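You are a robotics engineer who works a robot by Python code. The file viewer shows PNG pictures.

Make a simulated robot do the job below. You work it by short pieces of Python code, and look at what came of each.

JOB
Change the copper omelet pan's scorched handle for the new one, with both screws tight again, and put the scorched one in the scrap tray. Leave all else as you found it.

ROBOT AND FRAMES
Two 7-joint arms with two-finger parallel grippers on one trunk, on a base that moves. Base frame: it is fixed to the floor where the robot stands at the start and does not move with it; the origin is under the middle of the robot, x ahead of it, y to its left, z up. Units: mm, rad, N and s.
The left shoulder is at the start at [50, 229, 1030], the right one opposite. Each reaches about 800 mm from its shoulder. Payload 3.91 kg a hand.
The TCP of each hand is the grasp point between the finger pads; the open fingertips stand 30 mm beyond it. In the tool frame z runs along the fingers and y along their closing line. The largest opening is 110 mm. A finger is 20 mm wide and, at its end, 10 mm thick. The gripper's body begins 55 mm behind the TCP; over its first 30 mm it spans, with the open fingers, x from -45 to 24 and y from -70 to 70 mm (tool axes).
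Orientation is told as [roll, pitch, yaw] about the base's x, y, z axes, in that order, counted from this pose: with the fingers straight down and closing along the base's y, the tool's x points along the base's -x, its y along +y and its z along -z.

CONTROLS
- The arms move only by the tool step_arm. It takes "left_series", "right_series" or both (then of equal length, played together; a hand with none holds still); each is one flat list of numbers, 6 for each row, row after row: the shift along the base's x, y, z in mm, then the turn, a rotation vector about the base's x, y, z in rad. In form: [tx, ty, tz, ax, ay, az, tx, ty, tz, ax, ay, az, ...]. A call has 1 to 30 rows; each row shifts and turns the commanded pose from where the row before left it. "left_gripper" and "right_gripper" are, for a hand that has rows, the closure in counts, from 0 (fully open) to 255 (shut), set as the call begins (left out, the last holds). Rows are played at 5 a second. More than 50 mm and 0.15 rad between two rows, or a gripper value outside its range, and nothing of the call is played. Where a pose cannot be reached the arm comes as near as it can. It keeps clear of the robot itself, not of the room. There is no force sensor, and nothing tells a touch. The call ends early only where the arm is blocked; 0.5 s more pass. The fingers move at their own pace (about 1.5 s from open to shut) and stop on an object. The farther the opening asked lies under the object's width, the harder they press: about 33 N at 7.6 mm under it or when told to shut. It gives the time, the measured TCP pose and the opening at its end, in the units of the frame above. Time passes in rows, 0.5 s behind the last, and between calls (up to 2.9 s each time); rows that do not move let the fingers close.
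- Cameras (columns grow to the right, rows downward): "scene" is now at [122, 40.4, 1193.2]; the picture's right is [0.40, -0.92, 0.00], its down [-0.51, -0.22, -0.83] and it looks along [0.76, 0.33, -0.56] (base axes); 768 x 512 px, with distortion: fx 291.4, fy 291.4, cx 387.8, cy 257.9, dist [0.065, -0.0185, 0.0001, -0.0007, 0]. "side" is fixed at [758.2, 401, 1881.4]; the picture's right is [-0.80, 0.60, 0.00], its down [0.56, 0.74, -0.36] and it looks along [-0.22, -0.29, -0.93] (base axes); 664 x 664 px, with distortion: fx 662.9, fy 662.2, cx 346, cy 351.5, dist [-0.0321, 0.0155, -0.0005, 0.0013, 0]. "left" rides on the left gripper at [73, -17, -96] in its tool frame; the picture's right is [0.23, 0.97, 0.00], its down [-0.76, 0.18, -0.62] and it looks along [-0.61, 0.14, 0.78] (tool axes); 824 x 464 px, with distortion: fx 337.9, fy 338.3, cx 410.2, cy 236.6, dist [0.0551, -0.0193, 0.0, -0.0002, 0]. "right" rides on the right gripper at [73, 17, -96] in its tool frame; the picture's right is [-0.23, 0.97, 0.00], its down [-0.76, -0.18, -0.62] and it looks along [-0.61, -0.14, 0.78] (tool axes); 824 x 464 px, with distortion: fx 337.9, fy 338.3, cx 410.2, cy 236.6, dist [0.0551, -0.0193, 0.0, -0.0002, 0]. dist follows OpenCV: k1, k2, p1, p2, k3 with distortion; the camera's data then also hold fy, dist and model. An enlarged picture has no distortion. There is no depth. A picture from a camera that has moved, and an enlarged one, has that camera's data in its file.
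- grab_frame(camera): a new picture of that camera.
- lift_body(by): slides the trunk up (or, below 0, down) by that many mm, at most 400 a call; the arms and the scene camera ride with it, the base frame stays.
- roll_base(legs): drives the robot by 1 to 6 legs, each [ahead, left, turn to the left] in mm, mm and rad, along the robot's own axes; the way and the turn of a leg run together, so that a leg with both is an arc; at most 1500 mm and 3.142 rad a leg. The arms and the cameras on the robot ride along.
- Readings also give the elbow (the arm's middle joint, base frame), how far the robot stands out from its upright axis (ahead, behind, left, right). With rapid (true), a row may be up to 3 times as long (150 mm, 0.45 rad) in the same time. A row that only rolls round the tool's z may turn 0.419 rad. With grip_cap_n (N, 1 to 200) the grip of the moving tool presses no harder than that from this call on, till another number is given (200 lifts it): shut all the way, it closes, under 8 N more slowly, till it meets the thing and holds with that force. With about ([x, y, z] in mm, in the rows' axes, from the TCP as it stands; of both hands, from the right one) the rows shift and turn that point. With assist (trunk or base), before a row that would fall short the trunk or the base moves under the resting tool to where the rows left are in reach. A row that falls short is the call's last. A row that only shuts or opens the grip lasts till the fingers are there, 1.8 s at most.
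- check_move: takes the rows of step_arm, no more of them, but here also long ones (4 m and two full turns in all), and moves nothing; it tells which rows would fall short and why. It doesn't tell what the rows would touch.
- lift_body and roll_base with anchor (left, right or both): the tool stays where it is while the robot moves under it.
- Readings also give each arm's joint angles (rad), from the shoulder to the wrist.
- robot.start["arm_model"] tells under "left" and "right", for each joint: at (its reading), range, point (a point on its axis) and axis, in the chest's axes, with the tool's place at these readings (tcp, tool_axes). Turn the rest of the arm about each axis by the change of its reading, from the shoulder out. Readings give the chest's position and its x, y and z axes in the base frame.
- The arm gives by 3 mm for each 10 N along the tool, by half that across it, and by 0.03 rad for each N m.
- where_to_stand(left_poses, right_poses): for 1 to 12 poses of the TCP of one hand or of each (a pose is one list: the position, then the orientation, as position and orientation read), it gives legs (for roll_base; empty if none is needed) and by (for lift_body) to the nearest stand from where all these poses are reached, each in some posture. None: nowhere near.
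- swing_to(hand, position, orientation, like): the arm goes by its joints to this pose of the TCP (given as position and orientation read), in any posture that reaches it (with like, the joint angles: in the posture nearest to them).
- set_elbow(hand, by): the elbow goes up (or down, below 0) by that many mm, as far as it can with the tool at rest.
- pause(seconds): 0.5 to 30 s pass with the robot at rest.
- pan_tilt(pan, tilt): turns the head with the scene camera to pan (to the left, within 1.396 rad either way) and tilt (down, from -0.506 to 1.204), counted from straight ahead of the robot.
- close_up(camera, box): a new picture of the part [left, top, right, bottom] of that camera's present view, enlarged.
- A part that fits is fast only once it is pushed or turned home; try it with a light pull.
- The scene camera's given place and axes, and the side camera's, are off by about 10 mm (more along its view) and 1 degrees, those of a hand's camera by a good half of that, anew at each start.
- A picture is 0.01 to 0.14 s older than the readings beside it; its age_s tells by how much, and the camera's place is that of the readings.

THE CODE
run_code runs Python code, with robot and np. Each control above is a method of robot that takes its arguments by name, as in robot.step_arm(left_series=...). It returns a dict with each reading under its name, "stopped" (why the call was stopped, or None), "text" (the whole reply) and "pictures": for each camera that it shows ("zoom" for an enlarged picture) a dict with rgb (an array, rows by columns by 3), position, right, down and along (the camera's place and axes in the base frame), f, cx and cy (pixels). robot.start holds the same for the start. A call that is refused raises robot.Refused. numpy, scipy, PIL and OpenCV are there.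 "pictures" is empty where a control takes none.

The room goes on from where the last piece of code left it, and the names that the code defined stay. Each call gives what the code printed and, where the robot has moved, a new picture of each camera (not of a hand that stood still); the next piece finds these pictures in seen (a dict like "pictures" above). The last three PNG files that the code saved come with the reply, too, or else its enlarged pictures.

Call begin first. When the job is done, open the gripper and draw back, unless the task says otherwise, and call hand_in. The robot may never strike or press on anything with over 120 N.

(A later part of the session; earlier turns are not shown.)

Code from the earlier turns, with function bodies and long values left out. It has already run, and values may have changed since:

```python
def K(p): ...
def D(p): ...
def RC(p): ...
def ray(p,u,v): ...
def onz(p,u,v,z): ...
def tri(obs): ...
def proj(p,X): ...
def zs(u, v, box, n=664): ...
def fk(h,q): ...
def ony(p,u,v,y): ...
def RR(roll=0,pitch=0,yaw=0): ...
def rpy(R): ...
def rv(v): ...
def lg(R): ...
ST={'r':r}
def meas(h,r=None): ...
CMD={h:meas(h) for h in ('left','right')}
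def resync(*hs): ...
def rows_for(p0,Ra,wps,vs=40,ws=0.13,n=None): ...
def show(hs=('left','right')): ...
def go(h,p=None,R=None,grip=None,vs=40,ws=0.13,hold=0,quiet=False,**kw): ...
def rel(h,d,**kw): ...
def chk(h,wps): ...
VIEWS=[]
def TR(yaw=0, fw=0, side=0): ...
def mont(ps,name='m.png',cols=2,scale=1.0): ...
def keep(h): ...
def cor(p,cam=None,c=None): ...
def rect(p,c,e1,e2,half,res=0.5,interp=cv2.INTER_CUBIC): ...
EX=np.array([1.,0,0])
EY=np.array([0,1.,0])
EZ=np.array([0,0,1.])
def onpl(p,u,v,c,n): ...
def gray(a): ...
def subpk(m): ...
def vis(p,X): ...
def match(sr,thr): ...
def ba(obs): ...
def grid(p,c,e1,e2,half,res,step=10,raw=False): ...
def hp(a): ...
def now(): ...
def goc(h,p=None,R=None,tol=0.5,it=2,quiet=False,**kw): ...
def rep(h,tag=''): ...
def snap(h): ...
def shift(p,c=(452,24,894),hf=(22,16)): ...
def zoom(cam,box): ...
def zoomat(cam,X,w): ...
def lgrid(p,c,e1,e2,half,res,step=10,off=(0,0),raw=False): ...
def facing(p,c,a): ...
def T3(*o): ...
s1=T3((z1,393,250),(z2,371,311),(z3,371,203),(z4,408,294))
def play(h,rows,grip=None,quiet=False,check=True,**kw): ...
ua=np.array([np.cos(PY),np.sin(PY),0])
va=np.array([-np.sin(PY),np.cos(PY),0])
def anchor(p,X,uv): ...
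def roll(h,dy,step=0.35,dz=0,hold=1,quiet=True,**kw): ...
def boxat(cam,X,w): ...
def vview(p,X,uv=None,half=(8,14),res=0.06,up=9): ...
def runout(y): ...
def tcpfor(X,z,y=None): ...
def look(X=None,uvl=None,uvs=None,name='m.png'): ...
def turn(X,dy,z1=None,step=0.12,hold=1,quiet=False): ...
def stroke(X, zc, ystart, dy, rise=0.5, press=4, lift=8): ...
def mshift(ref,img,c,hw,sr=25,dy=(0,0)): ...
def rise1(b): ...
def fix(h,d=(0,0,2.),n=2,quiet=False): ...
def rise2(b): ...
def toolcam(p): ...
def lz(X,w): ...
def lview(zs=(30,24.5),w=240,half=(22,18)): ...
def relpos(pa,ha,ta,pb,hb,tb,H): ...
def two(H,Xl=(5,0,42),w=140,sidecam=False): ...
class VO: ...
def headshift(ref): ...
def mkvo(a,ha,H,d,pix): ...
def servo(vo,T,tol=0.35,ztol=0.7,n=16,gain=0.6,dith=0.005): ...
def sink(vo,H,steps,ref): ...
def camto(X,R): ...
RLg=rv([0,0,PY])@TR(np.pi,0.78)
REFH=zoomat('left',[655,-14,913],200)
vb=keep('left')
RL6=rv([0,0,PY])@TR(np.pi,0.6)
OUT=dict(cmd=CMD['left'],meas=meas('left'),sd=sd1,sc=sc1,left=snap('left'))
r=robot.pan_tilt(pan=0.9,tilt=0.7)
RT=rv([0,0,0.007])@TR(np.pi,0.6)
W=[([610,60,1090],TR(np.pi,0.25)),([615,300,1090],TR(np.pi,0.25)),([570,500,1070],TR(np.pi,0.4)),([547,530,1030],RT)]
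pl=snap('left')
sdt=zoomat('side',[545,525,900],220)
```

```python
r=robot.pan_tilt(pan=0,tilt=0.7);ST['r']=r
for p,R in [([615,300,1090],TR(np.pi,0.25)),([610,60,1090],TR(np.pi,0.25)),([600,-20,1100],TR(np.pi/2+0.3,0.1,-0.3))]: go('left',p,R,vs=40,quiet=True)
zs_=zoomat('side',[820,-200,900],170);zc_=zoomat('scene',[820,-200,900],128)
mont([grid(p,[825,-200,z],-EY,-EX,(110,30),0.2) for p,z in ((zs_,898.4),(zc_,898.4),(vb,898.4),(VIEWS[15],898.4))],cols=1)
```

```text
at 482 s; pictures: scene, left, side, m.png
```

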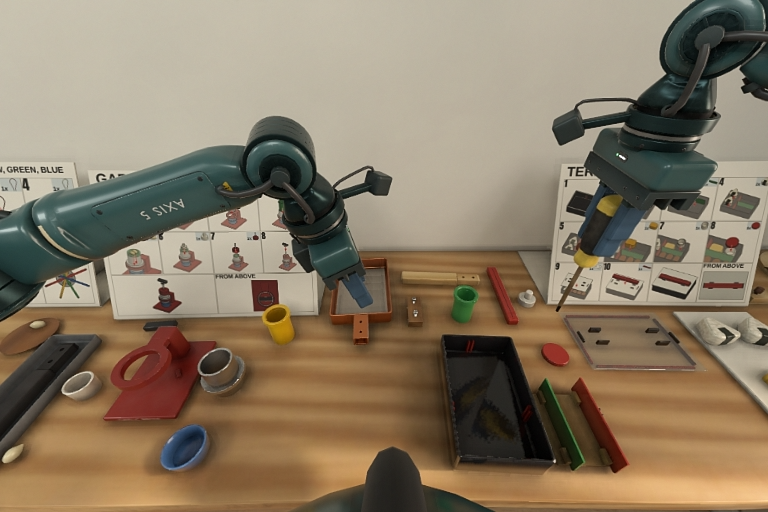

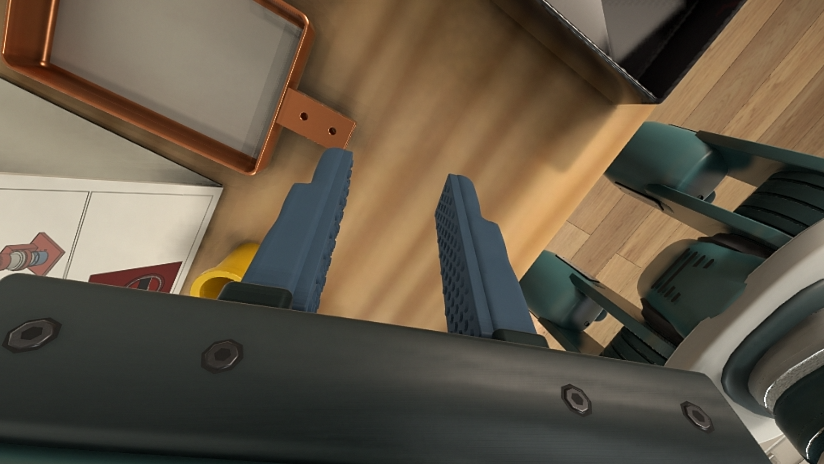

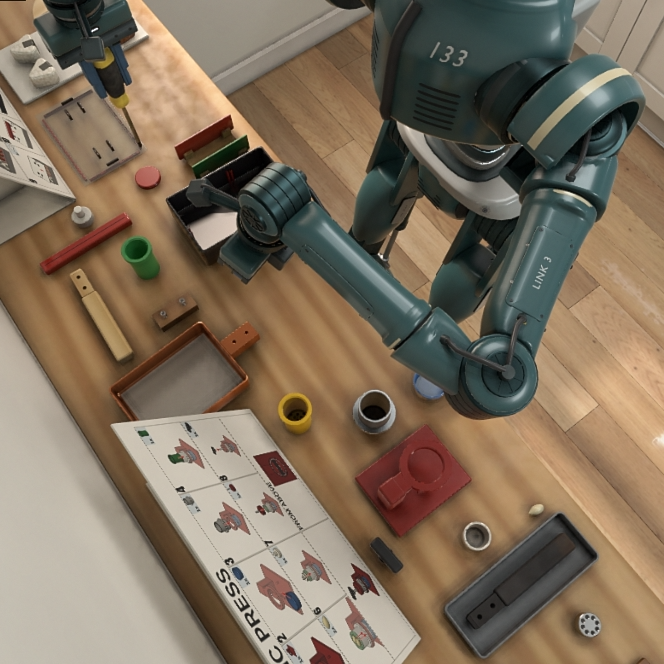

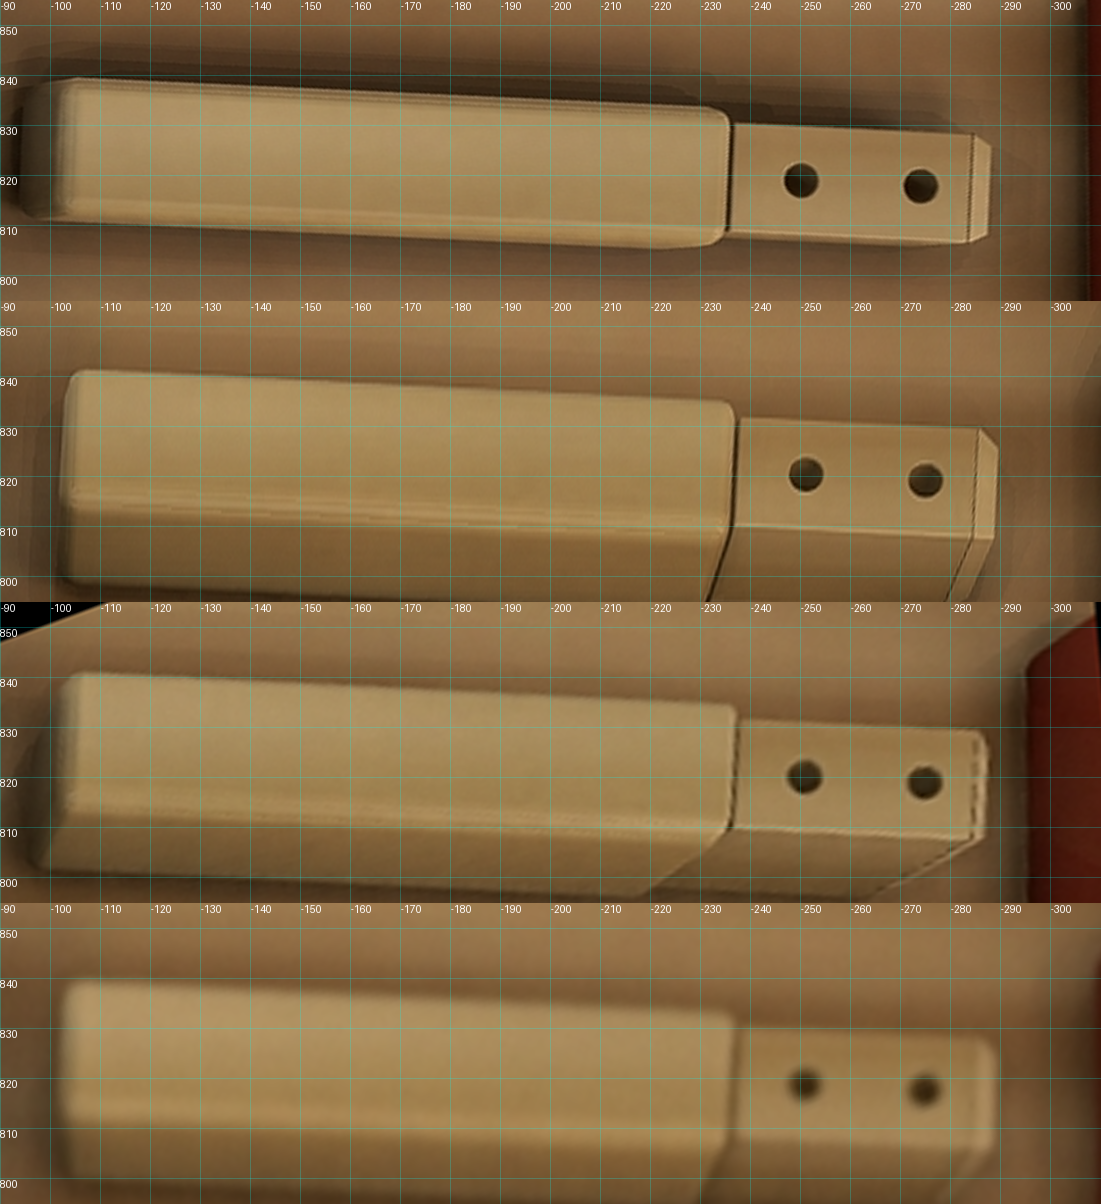

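```python
YN=-np.pi/2-0.047;dn=np.array([np.cos(YN),np.sin(YN),0]);hN=np.array([819.5,-250.7,0])
pN=hN-dn*56+EZ*913.5;RN=rv([0,0,YN])@TR(np.pi,0.6)
print(pN,rpy(RN),'wrist',pN-RN[:,2]*190)
print(robot.where_to_stand(left_poses=[list(pN)+list(rpy(RN)),list(pN+EZ*100)+list(rpy(RN))])['text'])
def shoulder(b,side=1): return np.r_[np.array(b[:2])+rv([0,0,b[2]])[:2,:2]@np.array([50,229*side]),1230]
for b in ([183,-190,-0.3],[175,-170,-0.35],[170,-200,-0.4]):
    print(b,shoulder(b),np.linalg.norm(shoulder(b)-(pN-RN[:,2]*190)))
```

```text
[ 822.131 -194.762  913.5  ] [-0.     0.6    1.524] wrist [ 827.171  -87.598 1070.314]
legs: [[0.0, -150.0, 0.0], [0.0, 0.0, -0.524]]
by: -100.0
[183, -190, -0.3] [ 298.441   13.996 1230.   ] 561.5843776754261
[175, -170, -0.35] [ 300.492   27.971 1230.   ] 562.3584511206761
[170, -200, -0.4] [ 305.23    -8.548 1230.   ] 551.5175943924293
at 482 s; pictures: scene, side
```

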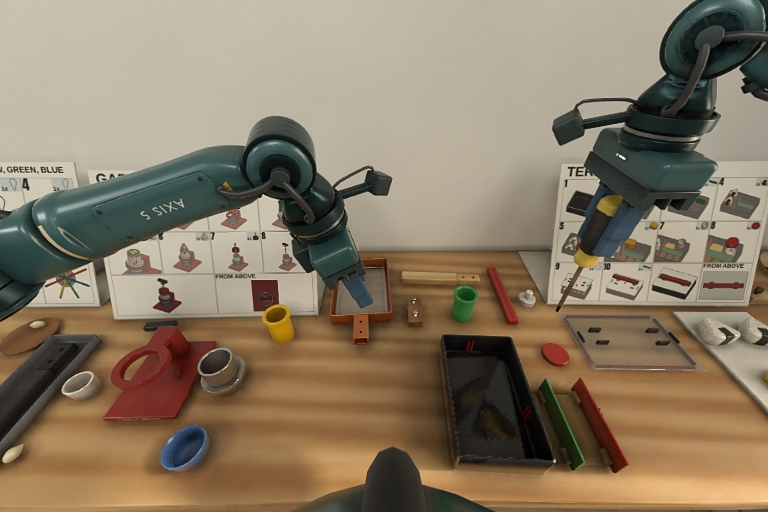

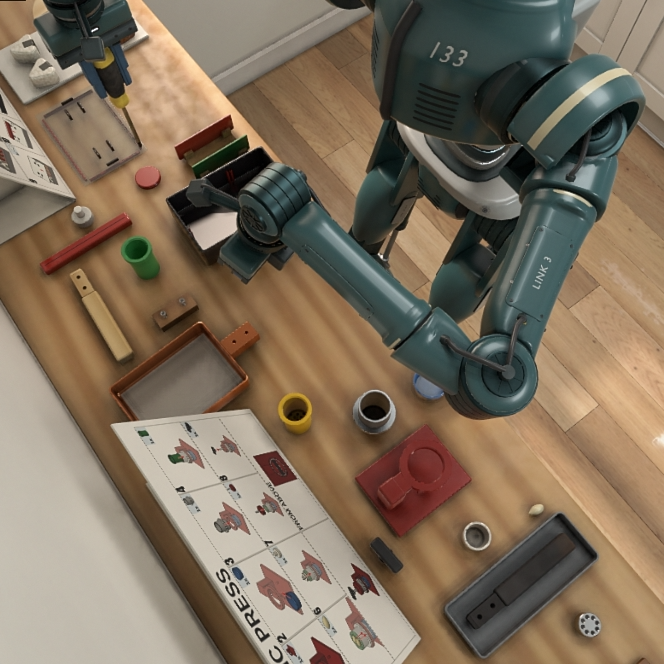

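```python
def drive(legs):
    r=robot.roll_base(legs=legs);ST['r']=r;print(r['stopped'],r['robot x, y, heading'],r['chest position'],r['chest axes'][0]);resync()
    return r
drive([[-6,-120,0],[0,0,-0.3]])
show()
chk('left',[([740,-190,1050],RN),(pN+EZ*70,RN),(pN,RN)])
```

```text
None [172.6, -189.3, -0.3] [176.0, -189.6, 1235.9] [0.9553, -0.2957, -0.0001]
left t 484.5 pos [ 588.  -266.7 1100.9] rpy [-0.008  0.311  1.589] open 36.0 err [0. 0. 0.] [0. 0. 0.] q [ 1.426  0.579 -1.251  1.958 -1.635  1.529  0.099] elb [591.0, 79.8, 1203.2]
right t 484.5 pos [ 513.6 -576.9 1178.3] rpy [ 0.    -0.001 -1.876] open 29.1 err [0. 0. 0.] [0. 0. 0.] q [ 2.136  0.956 -1.878  1.796 -1.225  1.66  -0.761] elb [243.4, -703.3, 1334.4]
every row is in reach
at 484 s; pictures: scene, right, left, side
```

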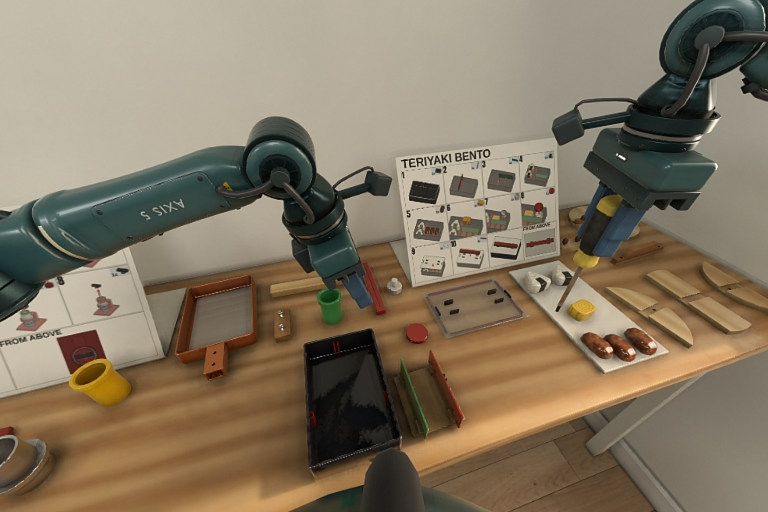

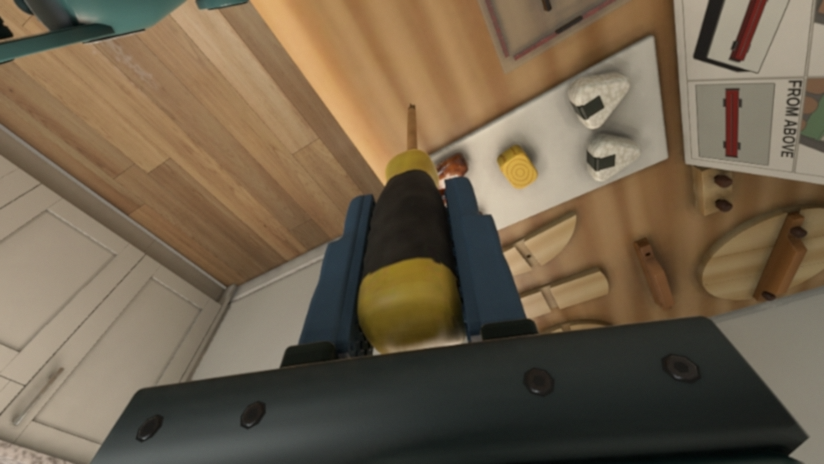

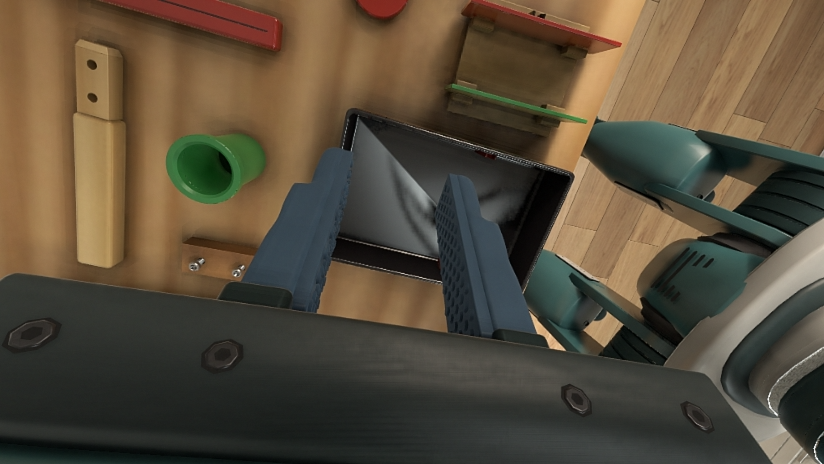

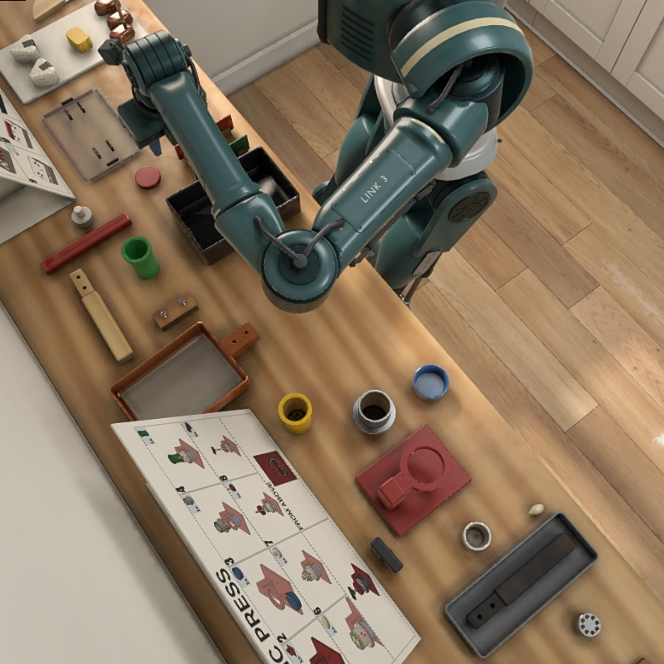

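```python
go('left',[740,-190,1060],RN,vs=25,quiet=True,grip=140)
go('left',pN+EZ*100,RN,vs=20,quiet=True)
go('left',pN+EZ*45,RN,vs=10,hold=3)
pl=snap('left');nl=np.cross(EZ,dn)
mont([lgrid(pl,hN+EZ*898.4,-nl,-dn,(45,75),0.2,off=(0,25)),lgrid(pl,hN+EZ*900.4,-nl,-dn,(45,75),0.2,off=(0,25))])
```

```text
left t 489.7 pos [ 822.9 -195.2  958.6] rpy [0.002 0.6   1.52 ] open 49.9 err [ 0.769 -0.438  0.1  ] [ 0.     0.002 -0.005] q [ 1.159  0.538 -1.129  0.948 -1.457  1.225 -1.086] elb [578.5, 73.8, 1131.8]
at 490 s; pictures: scene, left, side, m.png
```

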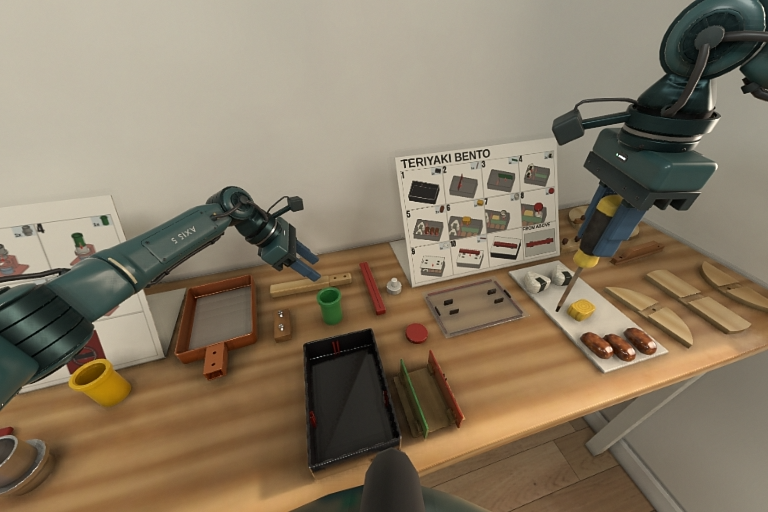

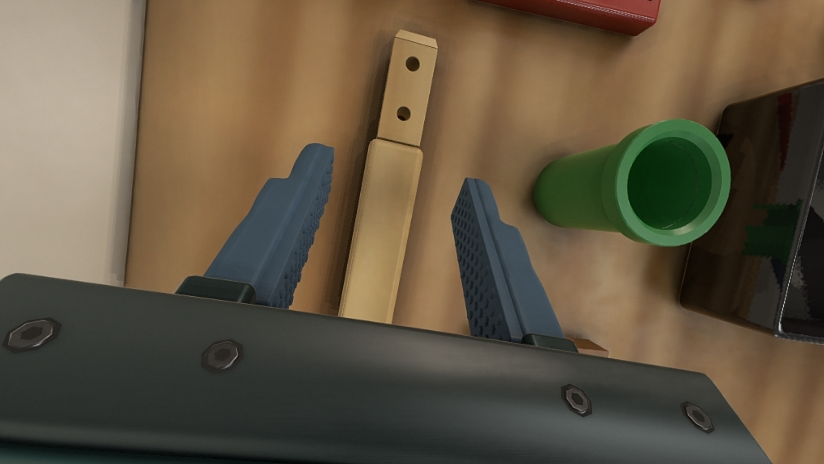

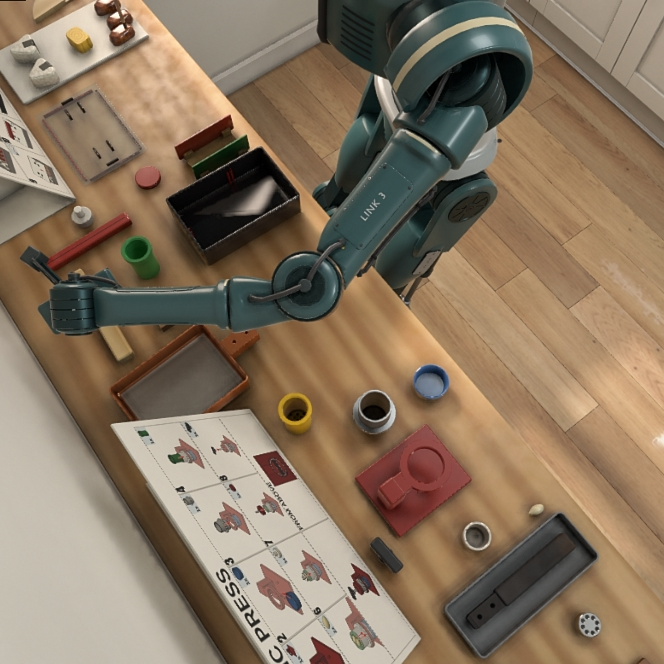

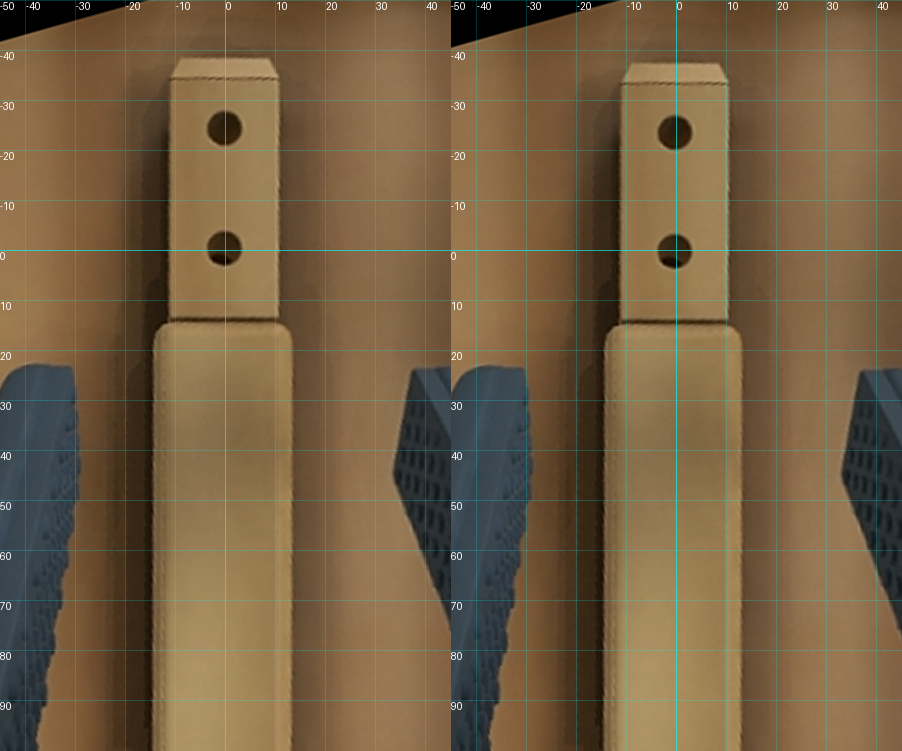

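```python
pN=hN-dn*46+EZ*913.5
go('left',pN+EZ*30,RN,vs=8,quiet=True)
go('left',pN,RN,vs=5,hold=2)
go('left',grip=255,hold=8)
NG=dict(meas=meas('left'),img=snap('left'))
rel('left',[0,0,25],vs=5,quiet=True)
rel('left',[0,0,105],vs=15,hold=2)
pl=snap('left');mont([NG['img'],pl],cols=1)
```

```text
left t 492.3 pos [ 823.  -205.7  912.8] rpy [0.   0.6  1.52] open 49.9 err [ 1.339 -0.949 -0.7  ] [-0.     0.    -0.004] q [ 1.107  0.468 -1.136  0.829 -1.461  1.162 -1.173] elb [572.8, 54.3, 1114.2]
left t 494.7 pos [ 823.1 -205.6  912.8] rpy [0.   0.6  1.52] open 27.2 err [ 1.439 -0.849 -0.7  ] [-0.     0.    -0.004] q [ 1.107  0.468 -1.136  0.829 -1.461  1.162 -1.173] elb [571.2, 55.5, 1114.2]
left t 497.9 pos [ 823.6 -204.  1043. ] rpy [0.   0.6  1.52] open 27.2 err [ 1.939  0.751 -0.5  ] [-0.     0.    -0.004] q [ 1.293  0.555 -1.117  1.019 -1.447  1.34  -0.962] elb [584.9, 76.3, 1170.4]
at 498 s; pictures: scene, left, side, m.png
```

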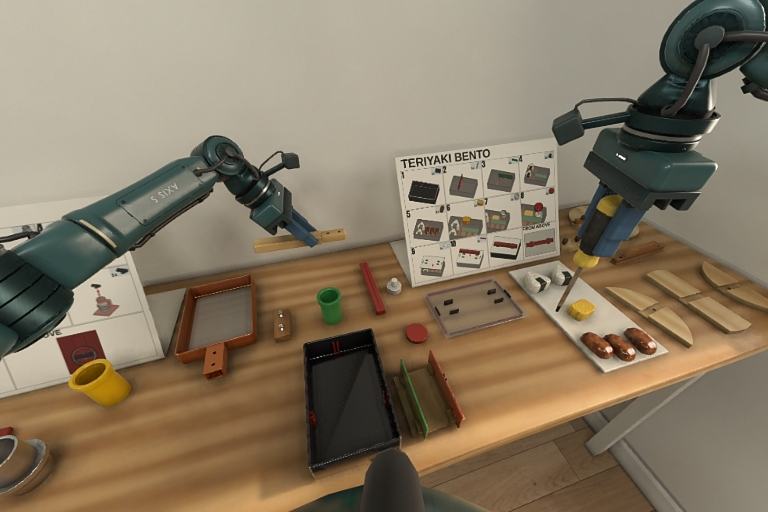

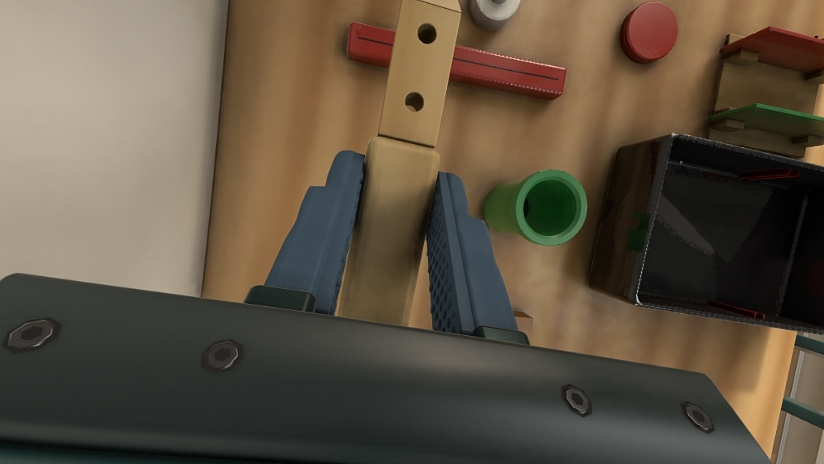

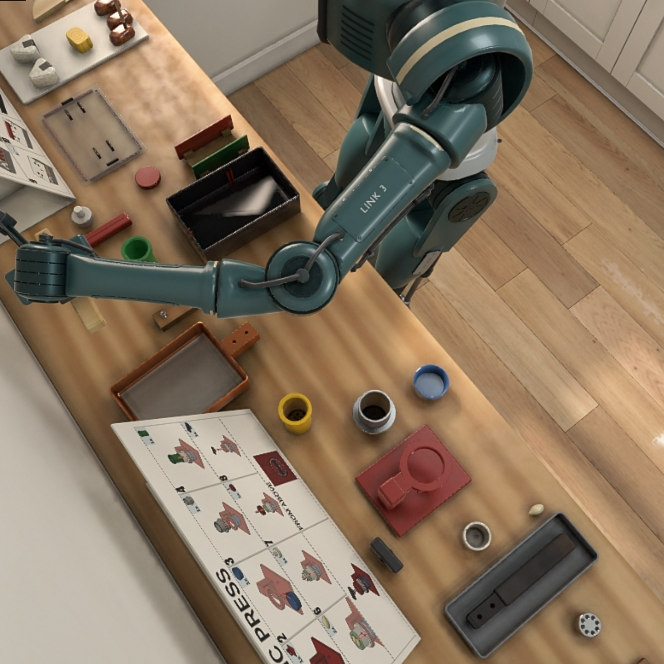

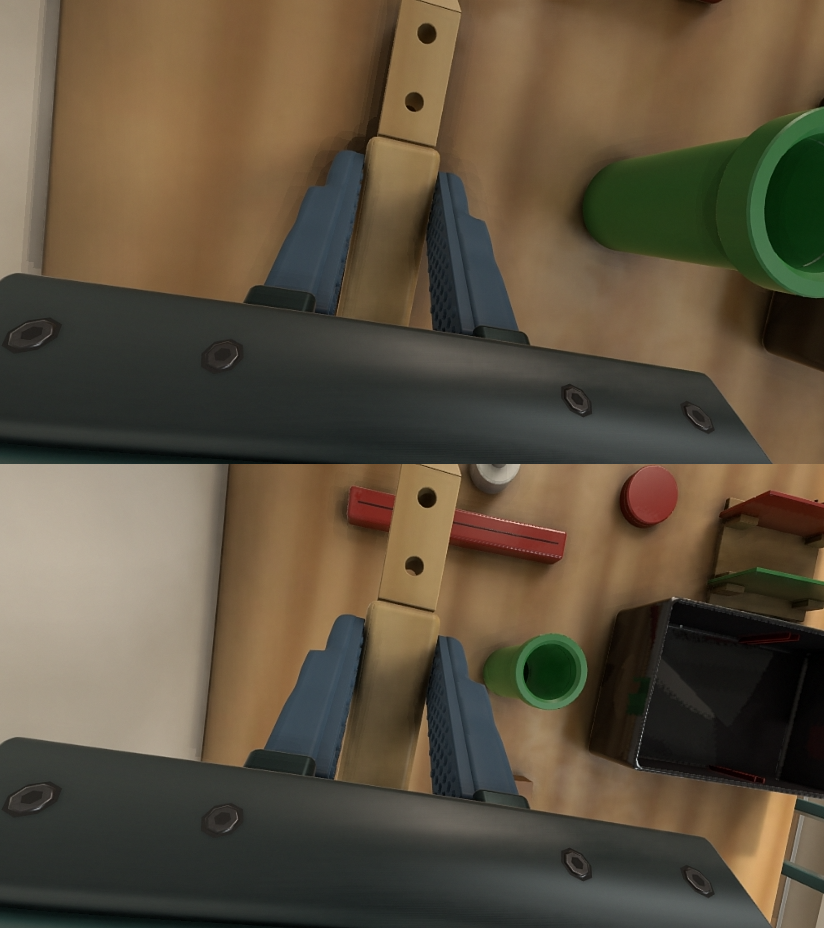

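```python
go('left',[720,-230,1080],RN,vs=25,quiet=True)
go('left',[620,-265,1090],rv([0,0,0.3])@RN,vs=25,quiet=True)
drive([[0,0,0.3],[5,119,0]])
show()
```

```text
None [180.2, -70.6, -0.004] [180.0, -71.1, 1238.2] [1.0, -0.0042, -0.0001]
left t 503.6 pos [ 628.4  -11.9 1089.3] rpy [0.001 0.598 2.117] open 27.2 err [0. 0. 0.] [0. 0. 0.] q [ 1.281  0.735 -1.201  2.049 -1.827  1.237  0.246] elb [467.7, 353.5, 1176.9]
right t 503.6 pos [ 616.5 -341.8 1177.8] rpy [ 0.003 -0.002 -1.581] open 29.1 err [0. 0. 0.] [0. 0. 0.] q [ 2.135  0.958 -1.88   1.799 -1.229  1.656 -0.761] elb [394.5, -545.4, 1338.6]
at 504 s; pictures: scene, right, left, side
```

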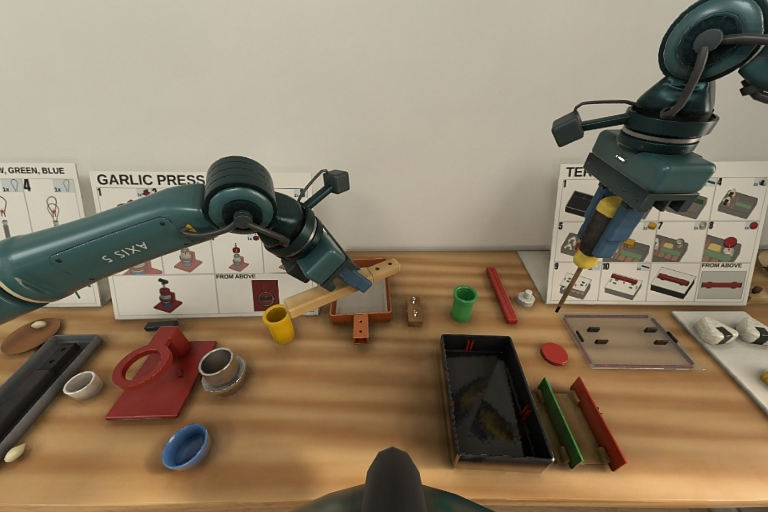

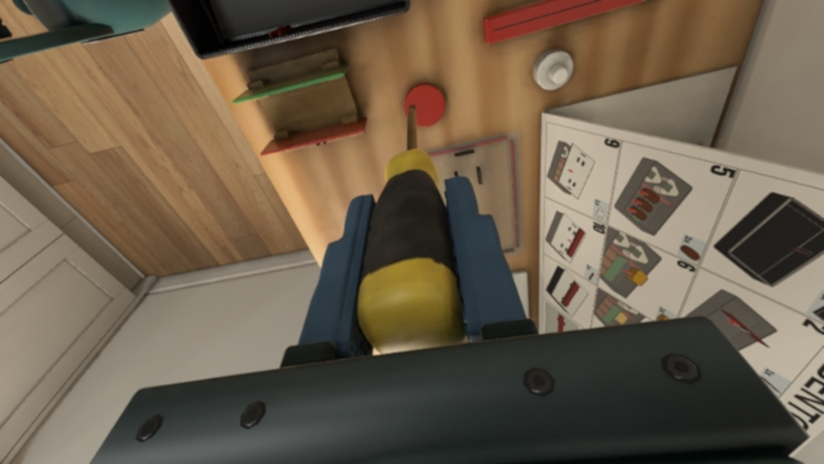

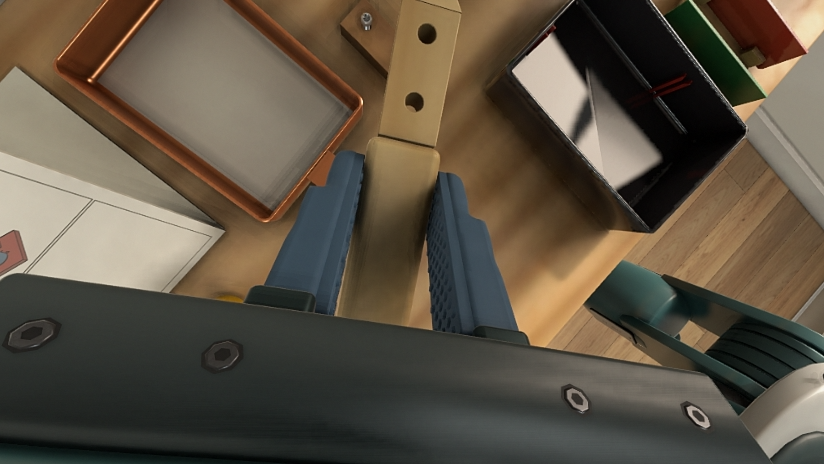

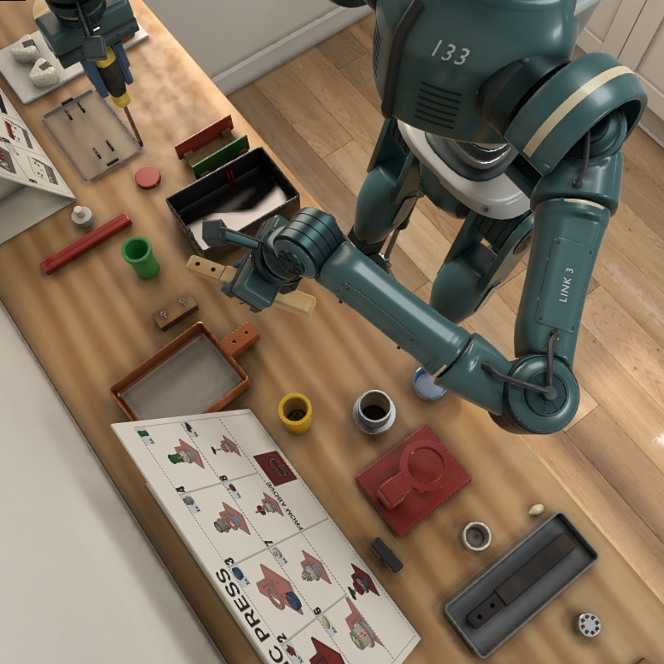

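```python
S1=s1*[1,1,0]
pI=S1-ua*107.5+EZ*924.2
go('left',[600,-20,1040],RL6,vs=25,quiet=True)
go('left',pI+EZ*50,RL6,vs=20,quiet=True)
go('left',pI+EZ*10,RL6,vs=8,quiet=True)
print(lg(meas('left')[1]@RL6.T))
fix('left',n=2)
go('left',pI,RL6,vs=3,hold=2)
sd2=zoomat('side',[632,-14,910],110);sc2=zoomat('scene',[632,-15,902],128)
```

```text
[-0.002 -0.001  0.002]
fix left [-0.3    0.401  0.65 ] [0.855 0.308 0.73 ]
left t 512.6 pos [542.9 -21.6 923.4] rpy [ 0.003  0.601 -3.075] open 27.2 err [ 0.675 -0.499 -0.8  ] [-0.002 -0.001  0.002] q [ 1.239  0.394 -1.845  2.19  -2.615  1.66   1.953] elb [507.0, 257.8, 1128.0]
at 513 s; pictures: scene, left, side, 839_zoom.png, 841_zoom.png
```

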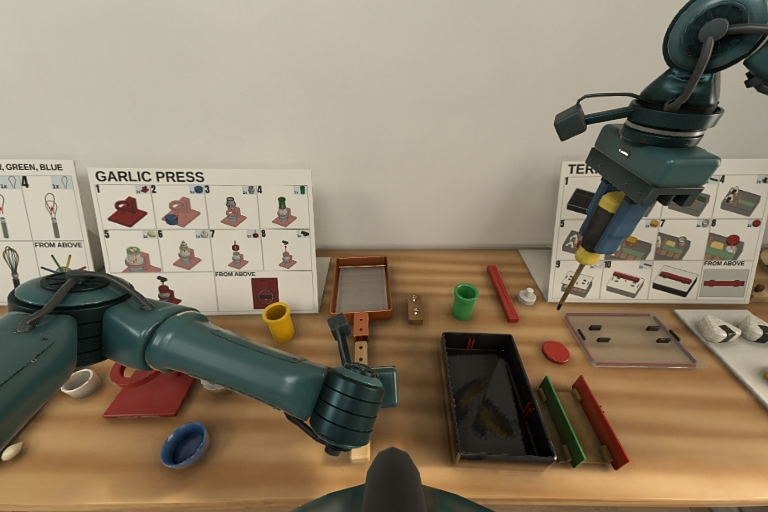

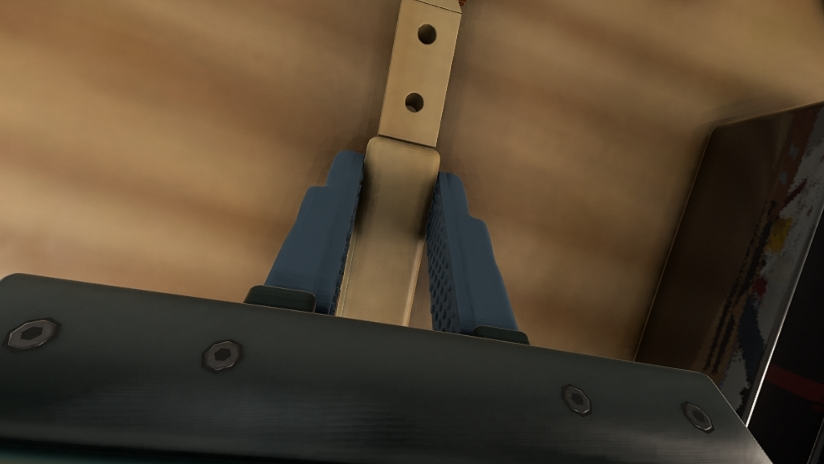

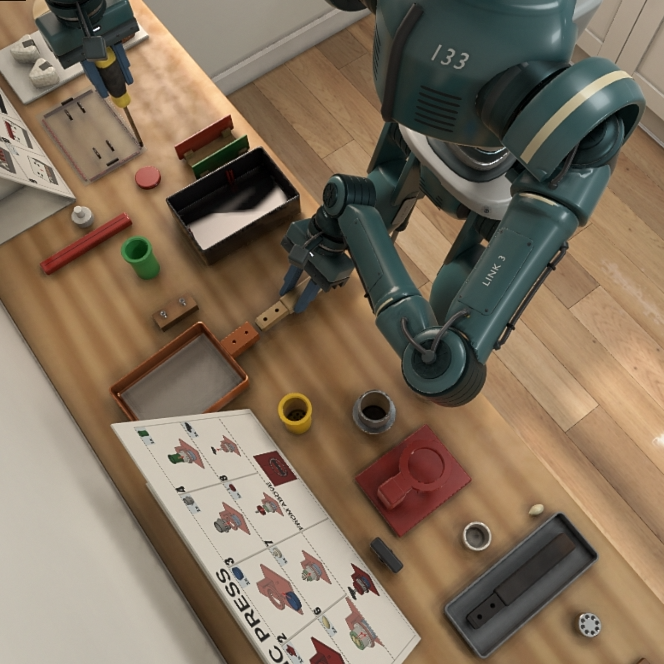

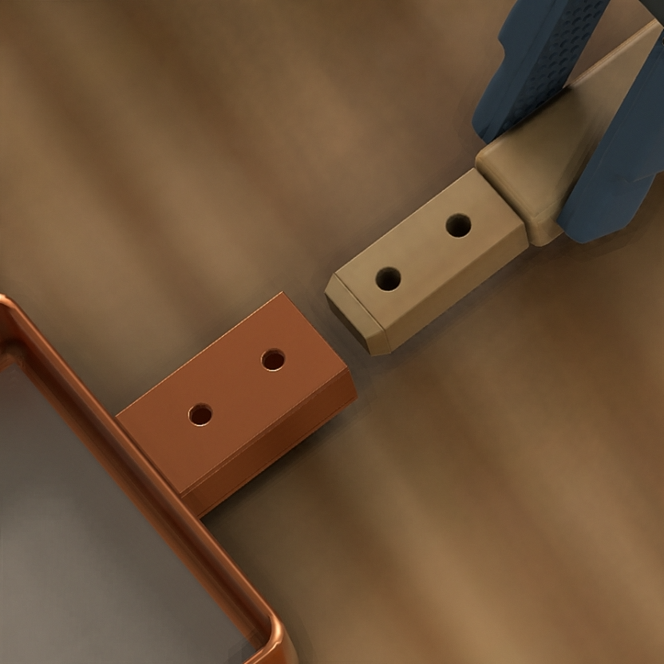

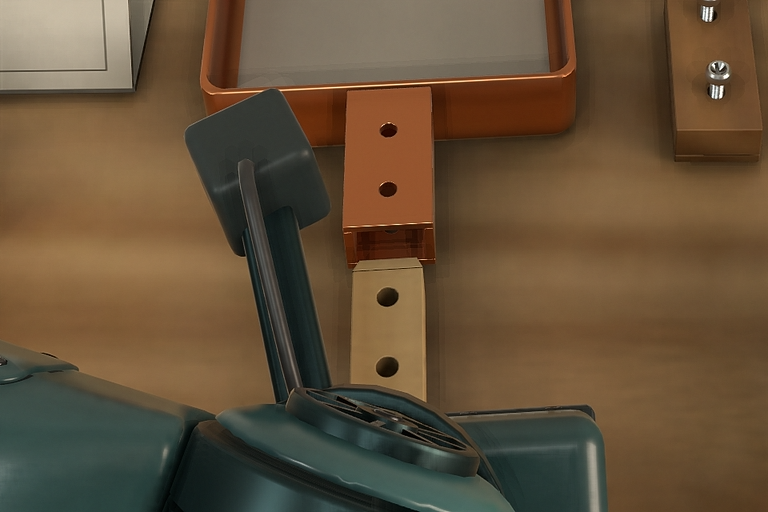

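```python
h1=S1+EZ*913.4
def loc(x): d=x-h1;return np.array([d@ua,d@va,d[2]])
def pts(pa,pb,ha,hb,lst):
    qa=anchor(pa,h1,ha);qb=anchor(pb,h1,hb);o=[]
    for nm,A,B in lst:
        x,e=tri([(qa,*A),(qb,*B)]);print(nm,loc(x),e[0].round(2));o.append(loc(x))
    return o
pts(sd2,sc2,(273,359),(387.7,189),[('sock far',(200.5,414),(388.3,129.5)),('mouth L',(347,367),(343.5,226.5)),('mouth R',(283,292),(434.5,223)),('tang far',(387.5,278.5),(387.5,296.7)),('tang near',(458.5,225),(387.3,366.3))])
pts(OUT['sd'],OUT['sc'],(317,339),(388,201),[('sock far',(267,376),(388.5,141.5)),('old far',(399.5,279),(388,314.5)),('old near',(448,243),(387.5,386))])
mont([lgrid(anchor(sc2,h1,(387.7,189)),h1-ua*13,-va,-EZ,(18,18),0.06,step=2,off=(0,12),raw=True)])
```

```text
sock far [23.965  0.046  0.058] 0.12
mouth L [-13.419  14.098  -0.308] 0.2
mouth R [-13.629 -14.511  -1.061] 0.46
tang far [-37.77   -0.051  -3.245] 0.08
tang near [-61.742  -0.088  -3.027] 0.0
sock far [23.799 -0.026  0.25 ] 0.04
old far [-40.049  -0.291  -2.54 ] 0.15
old near [-63.931  -0.313  -2.925] 0.16
at 513 s; pictures: m.png
```

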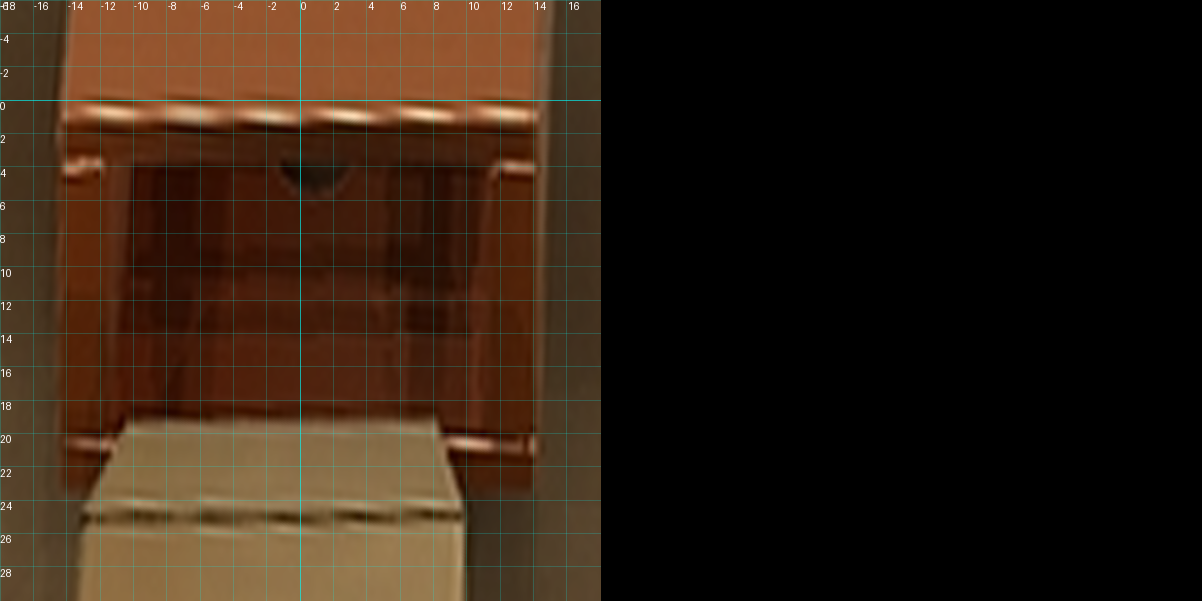

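```python
BP=boxat('side',[662,-14,913],140)
PREF=zoom('side',BP);uvp=proj(cor(PREF),h1+ua*30)[0]
def panshift():
    b=zoom('side',BP);d,s=mshift(PREF['rgb'],b['rgb'],uvp+[-10,5],40,sr=30)
    q=cor(PREF);e=onz(q,*(uvp+d),913.4)-onz(q,*uvp,913.4);return np.array([e@ua,e@va]),round(float(s),2),b
ims=[];tot=0
for st in (10,5,5,10,14,14):
    rel('left',ua*st,vs=2.5,hold=1,quiet=True);tot+=st
    e,s,b=panshift();print(tot,'pan shift',e,s,'err',meas('left')[0]-CMD['left'][0]);ims.append(b['rgb'][150:500,200:600])
    if np.hypot(*e)>1.5: break
mont(ims,cols=3)
```

```text
10 pan shift [ 0.002 -0.001] 1.0 err [ 0.795 -0.928 -0.3  ]
15 pan shift [0.011 0.066] 0.99 err [ 1.505 -0.643  0.5  ]
20 pan shift [0.015 0.067] 1.0 err [ 1.115 -0.258 -1.   ]
30 pan shift [0.007 0.249] 0.98 err [ 1.134 -1.087 -0.3  ]
44 pan shift [0.003 0.254] 0.98 err [ 0.462 -0.969 -1.7  ]
58 pan shift [0.004 0.239] 0.97 err [ 1.59 -0.75  0.7 ]
at 520 s; pictures: scene, left, side, m.png
```

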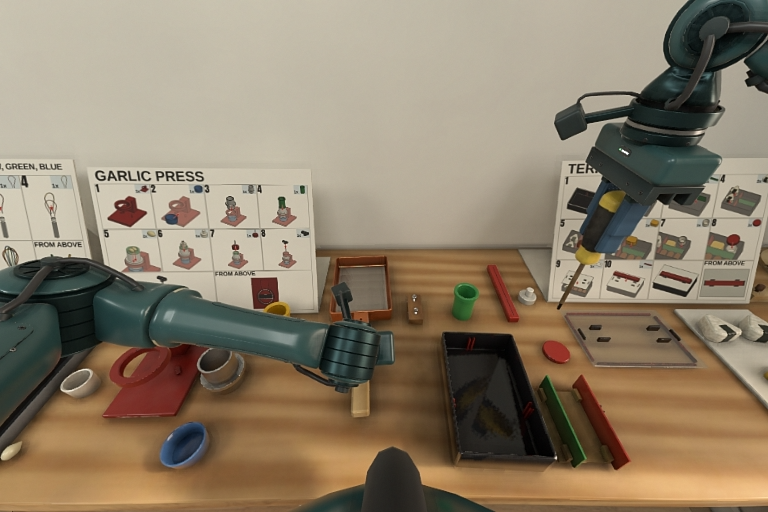

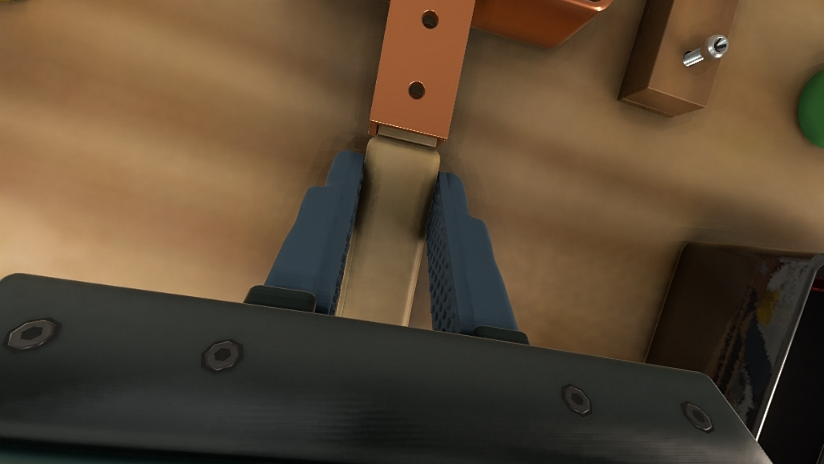

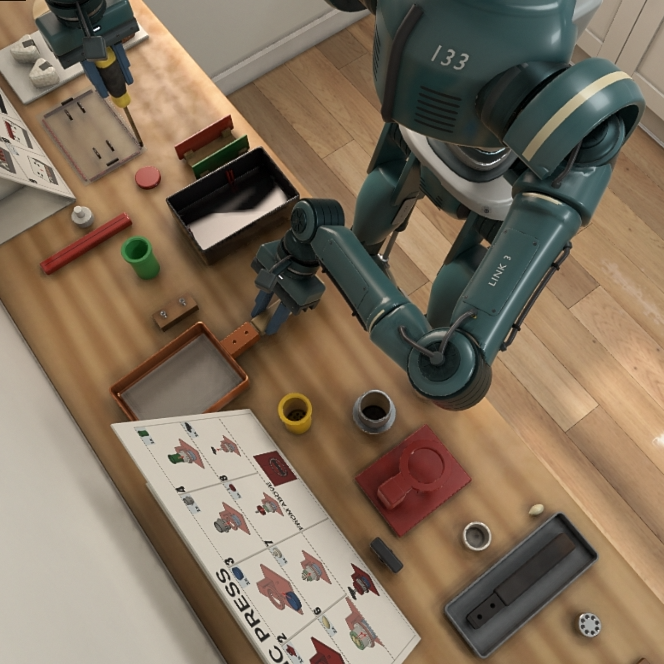

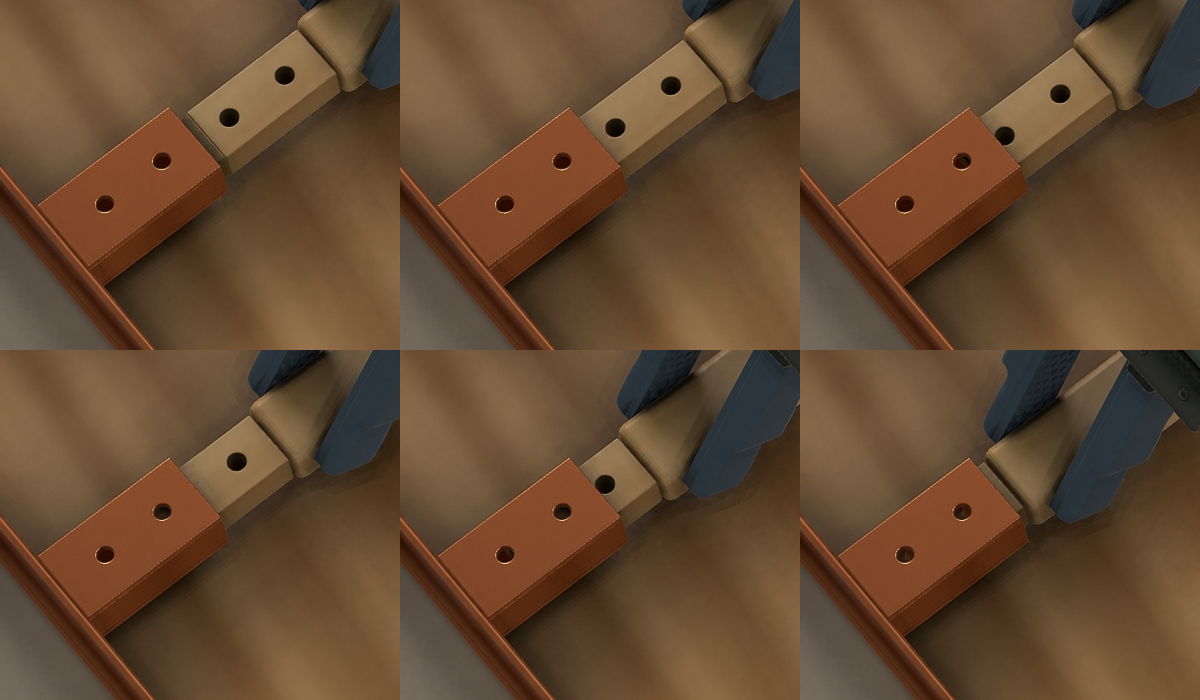

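```python
ims=[]
for st in (2,1.2,1.2,1.2):
    rel('left',ua*st,vs=1.3,hold=1,quiet=True);tot+=st
    e,s,b=panshift();print(tot,'pan shift',e,s);ims.append(zoom('left',[330,30,510,170])['rgb'][:,150:674])
    if e[0]>0.3: break
mont(ims,cols=len(ims))
```

```text
60 pan shift [0.004 0.248] 0.97
61.2 pan shift [0.003 0.25 ] 0.98
62.400000000000006 pan shift [0.039 0.249] 0.98
63.60000000000001 pan shift [0.848 0.055] 0.98
at 522 s; pictures: scene, left, side
```

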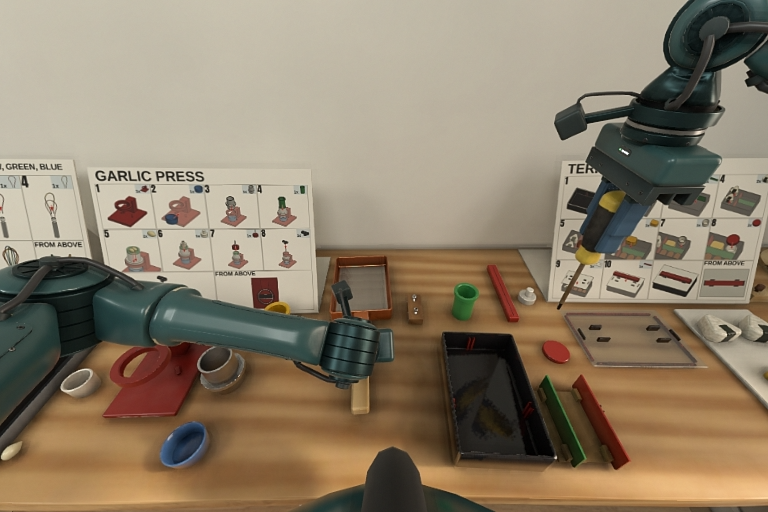

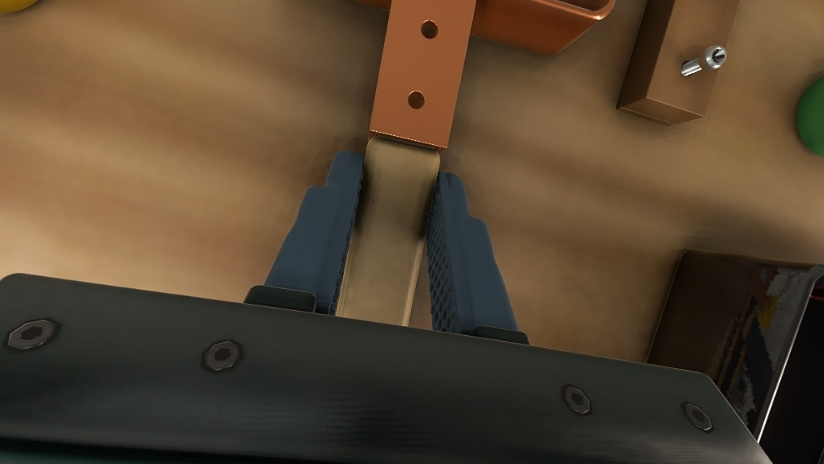

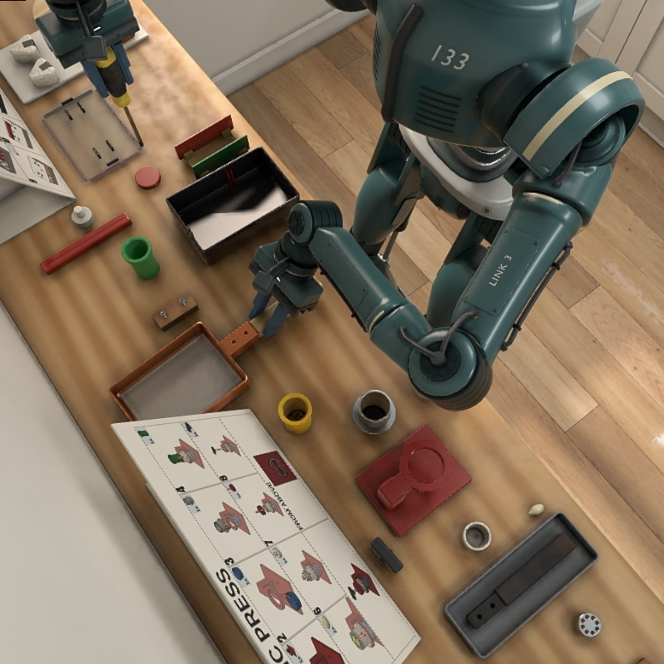

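```python
go('left',grip=140,hold=5,quiet=True)
rel('left',[0,0,50],vs=8,quiet=True)
go('left',camto([s1[0]+6,s1[1],1085],RLg),RLg,hold=3,grip=80)
NEWH=zoomat('left',[655,-14,913],200);vb=keep('left')
e,s,b=panshift();print(e,s)
mont([REFH['rgb'][:,200:650],NEWH['rgb'][:,200:650]])
```

```text
left t 526.9 pos [674.8 -24.6 973.5] rpy [-0.001  0.777 -3.077] open 75.1 err [ 2.493 -0.113 -0.102] [0.001 0.003 0.002] q [ 1.395  0.396 -1.784  1.911 -2.604  1.463  1.756] elb [519.0, 261.3, 1172.9]
[  0.989 -10.843] 0.4
at 527 s; pictures: scene, left, side, m.png
```

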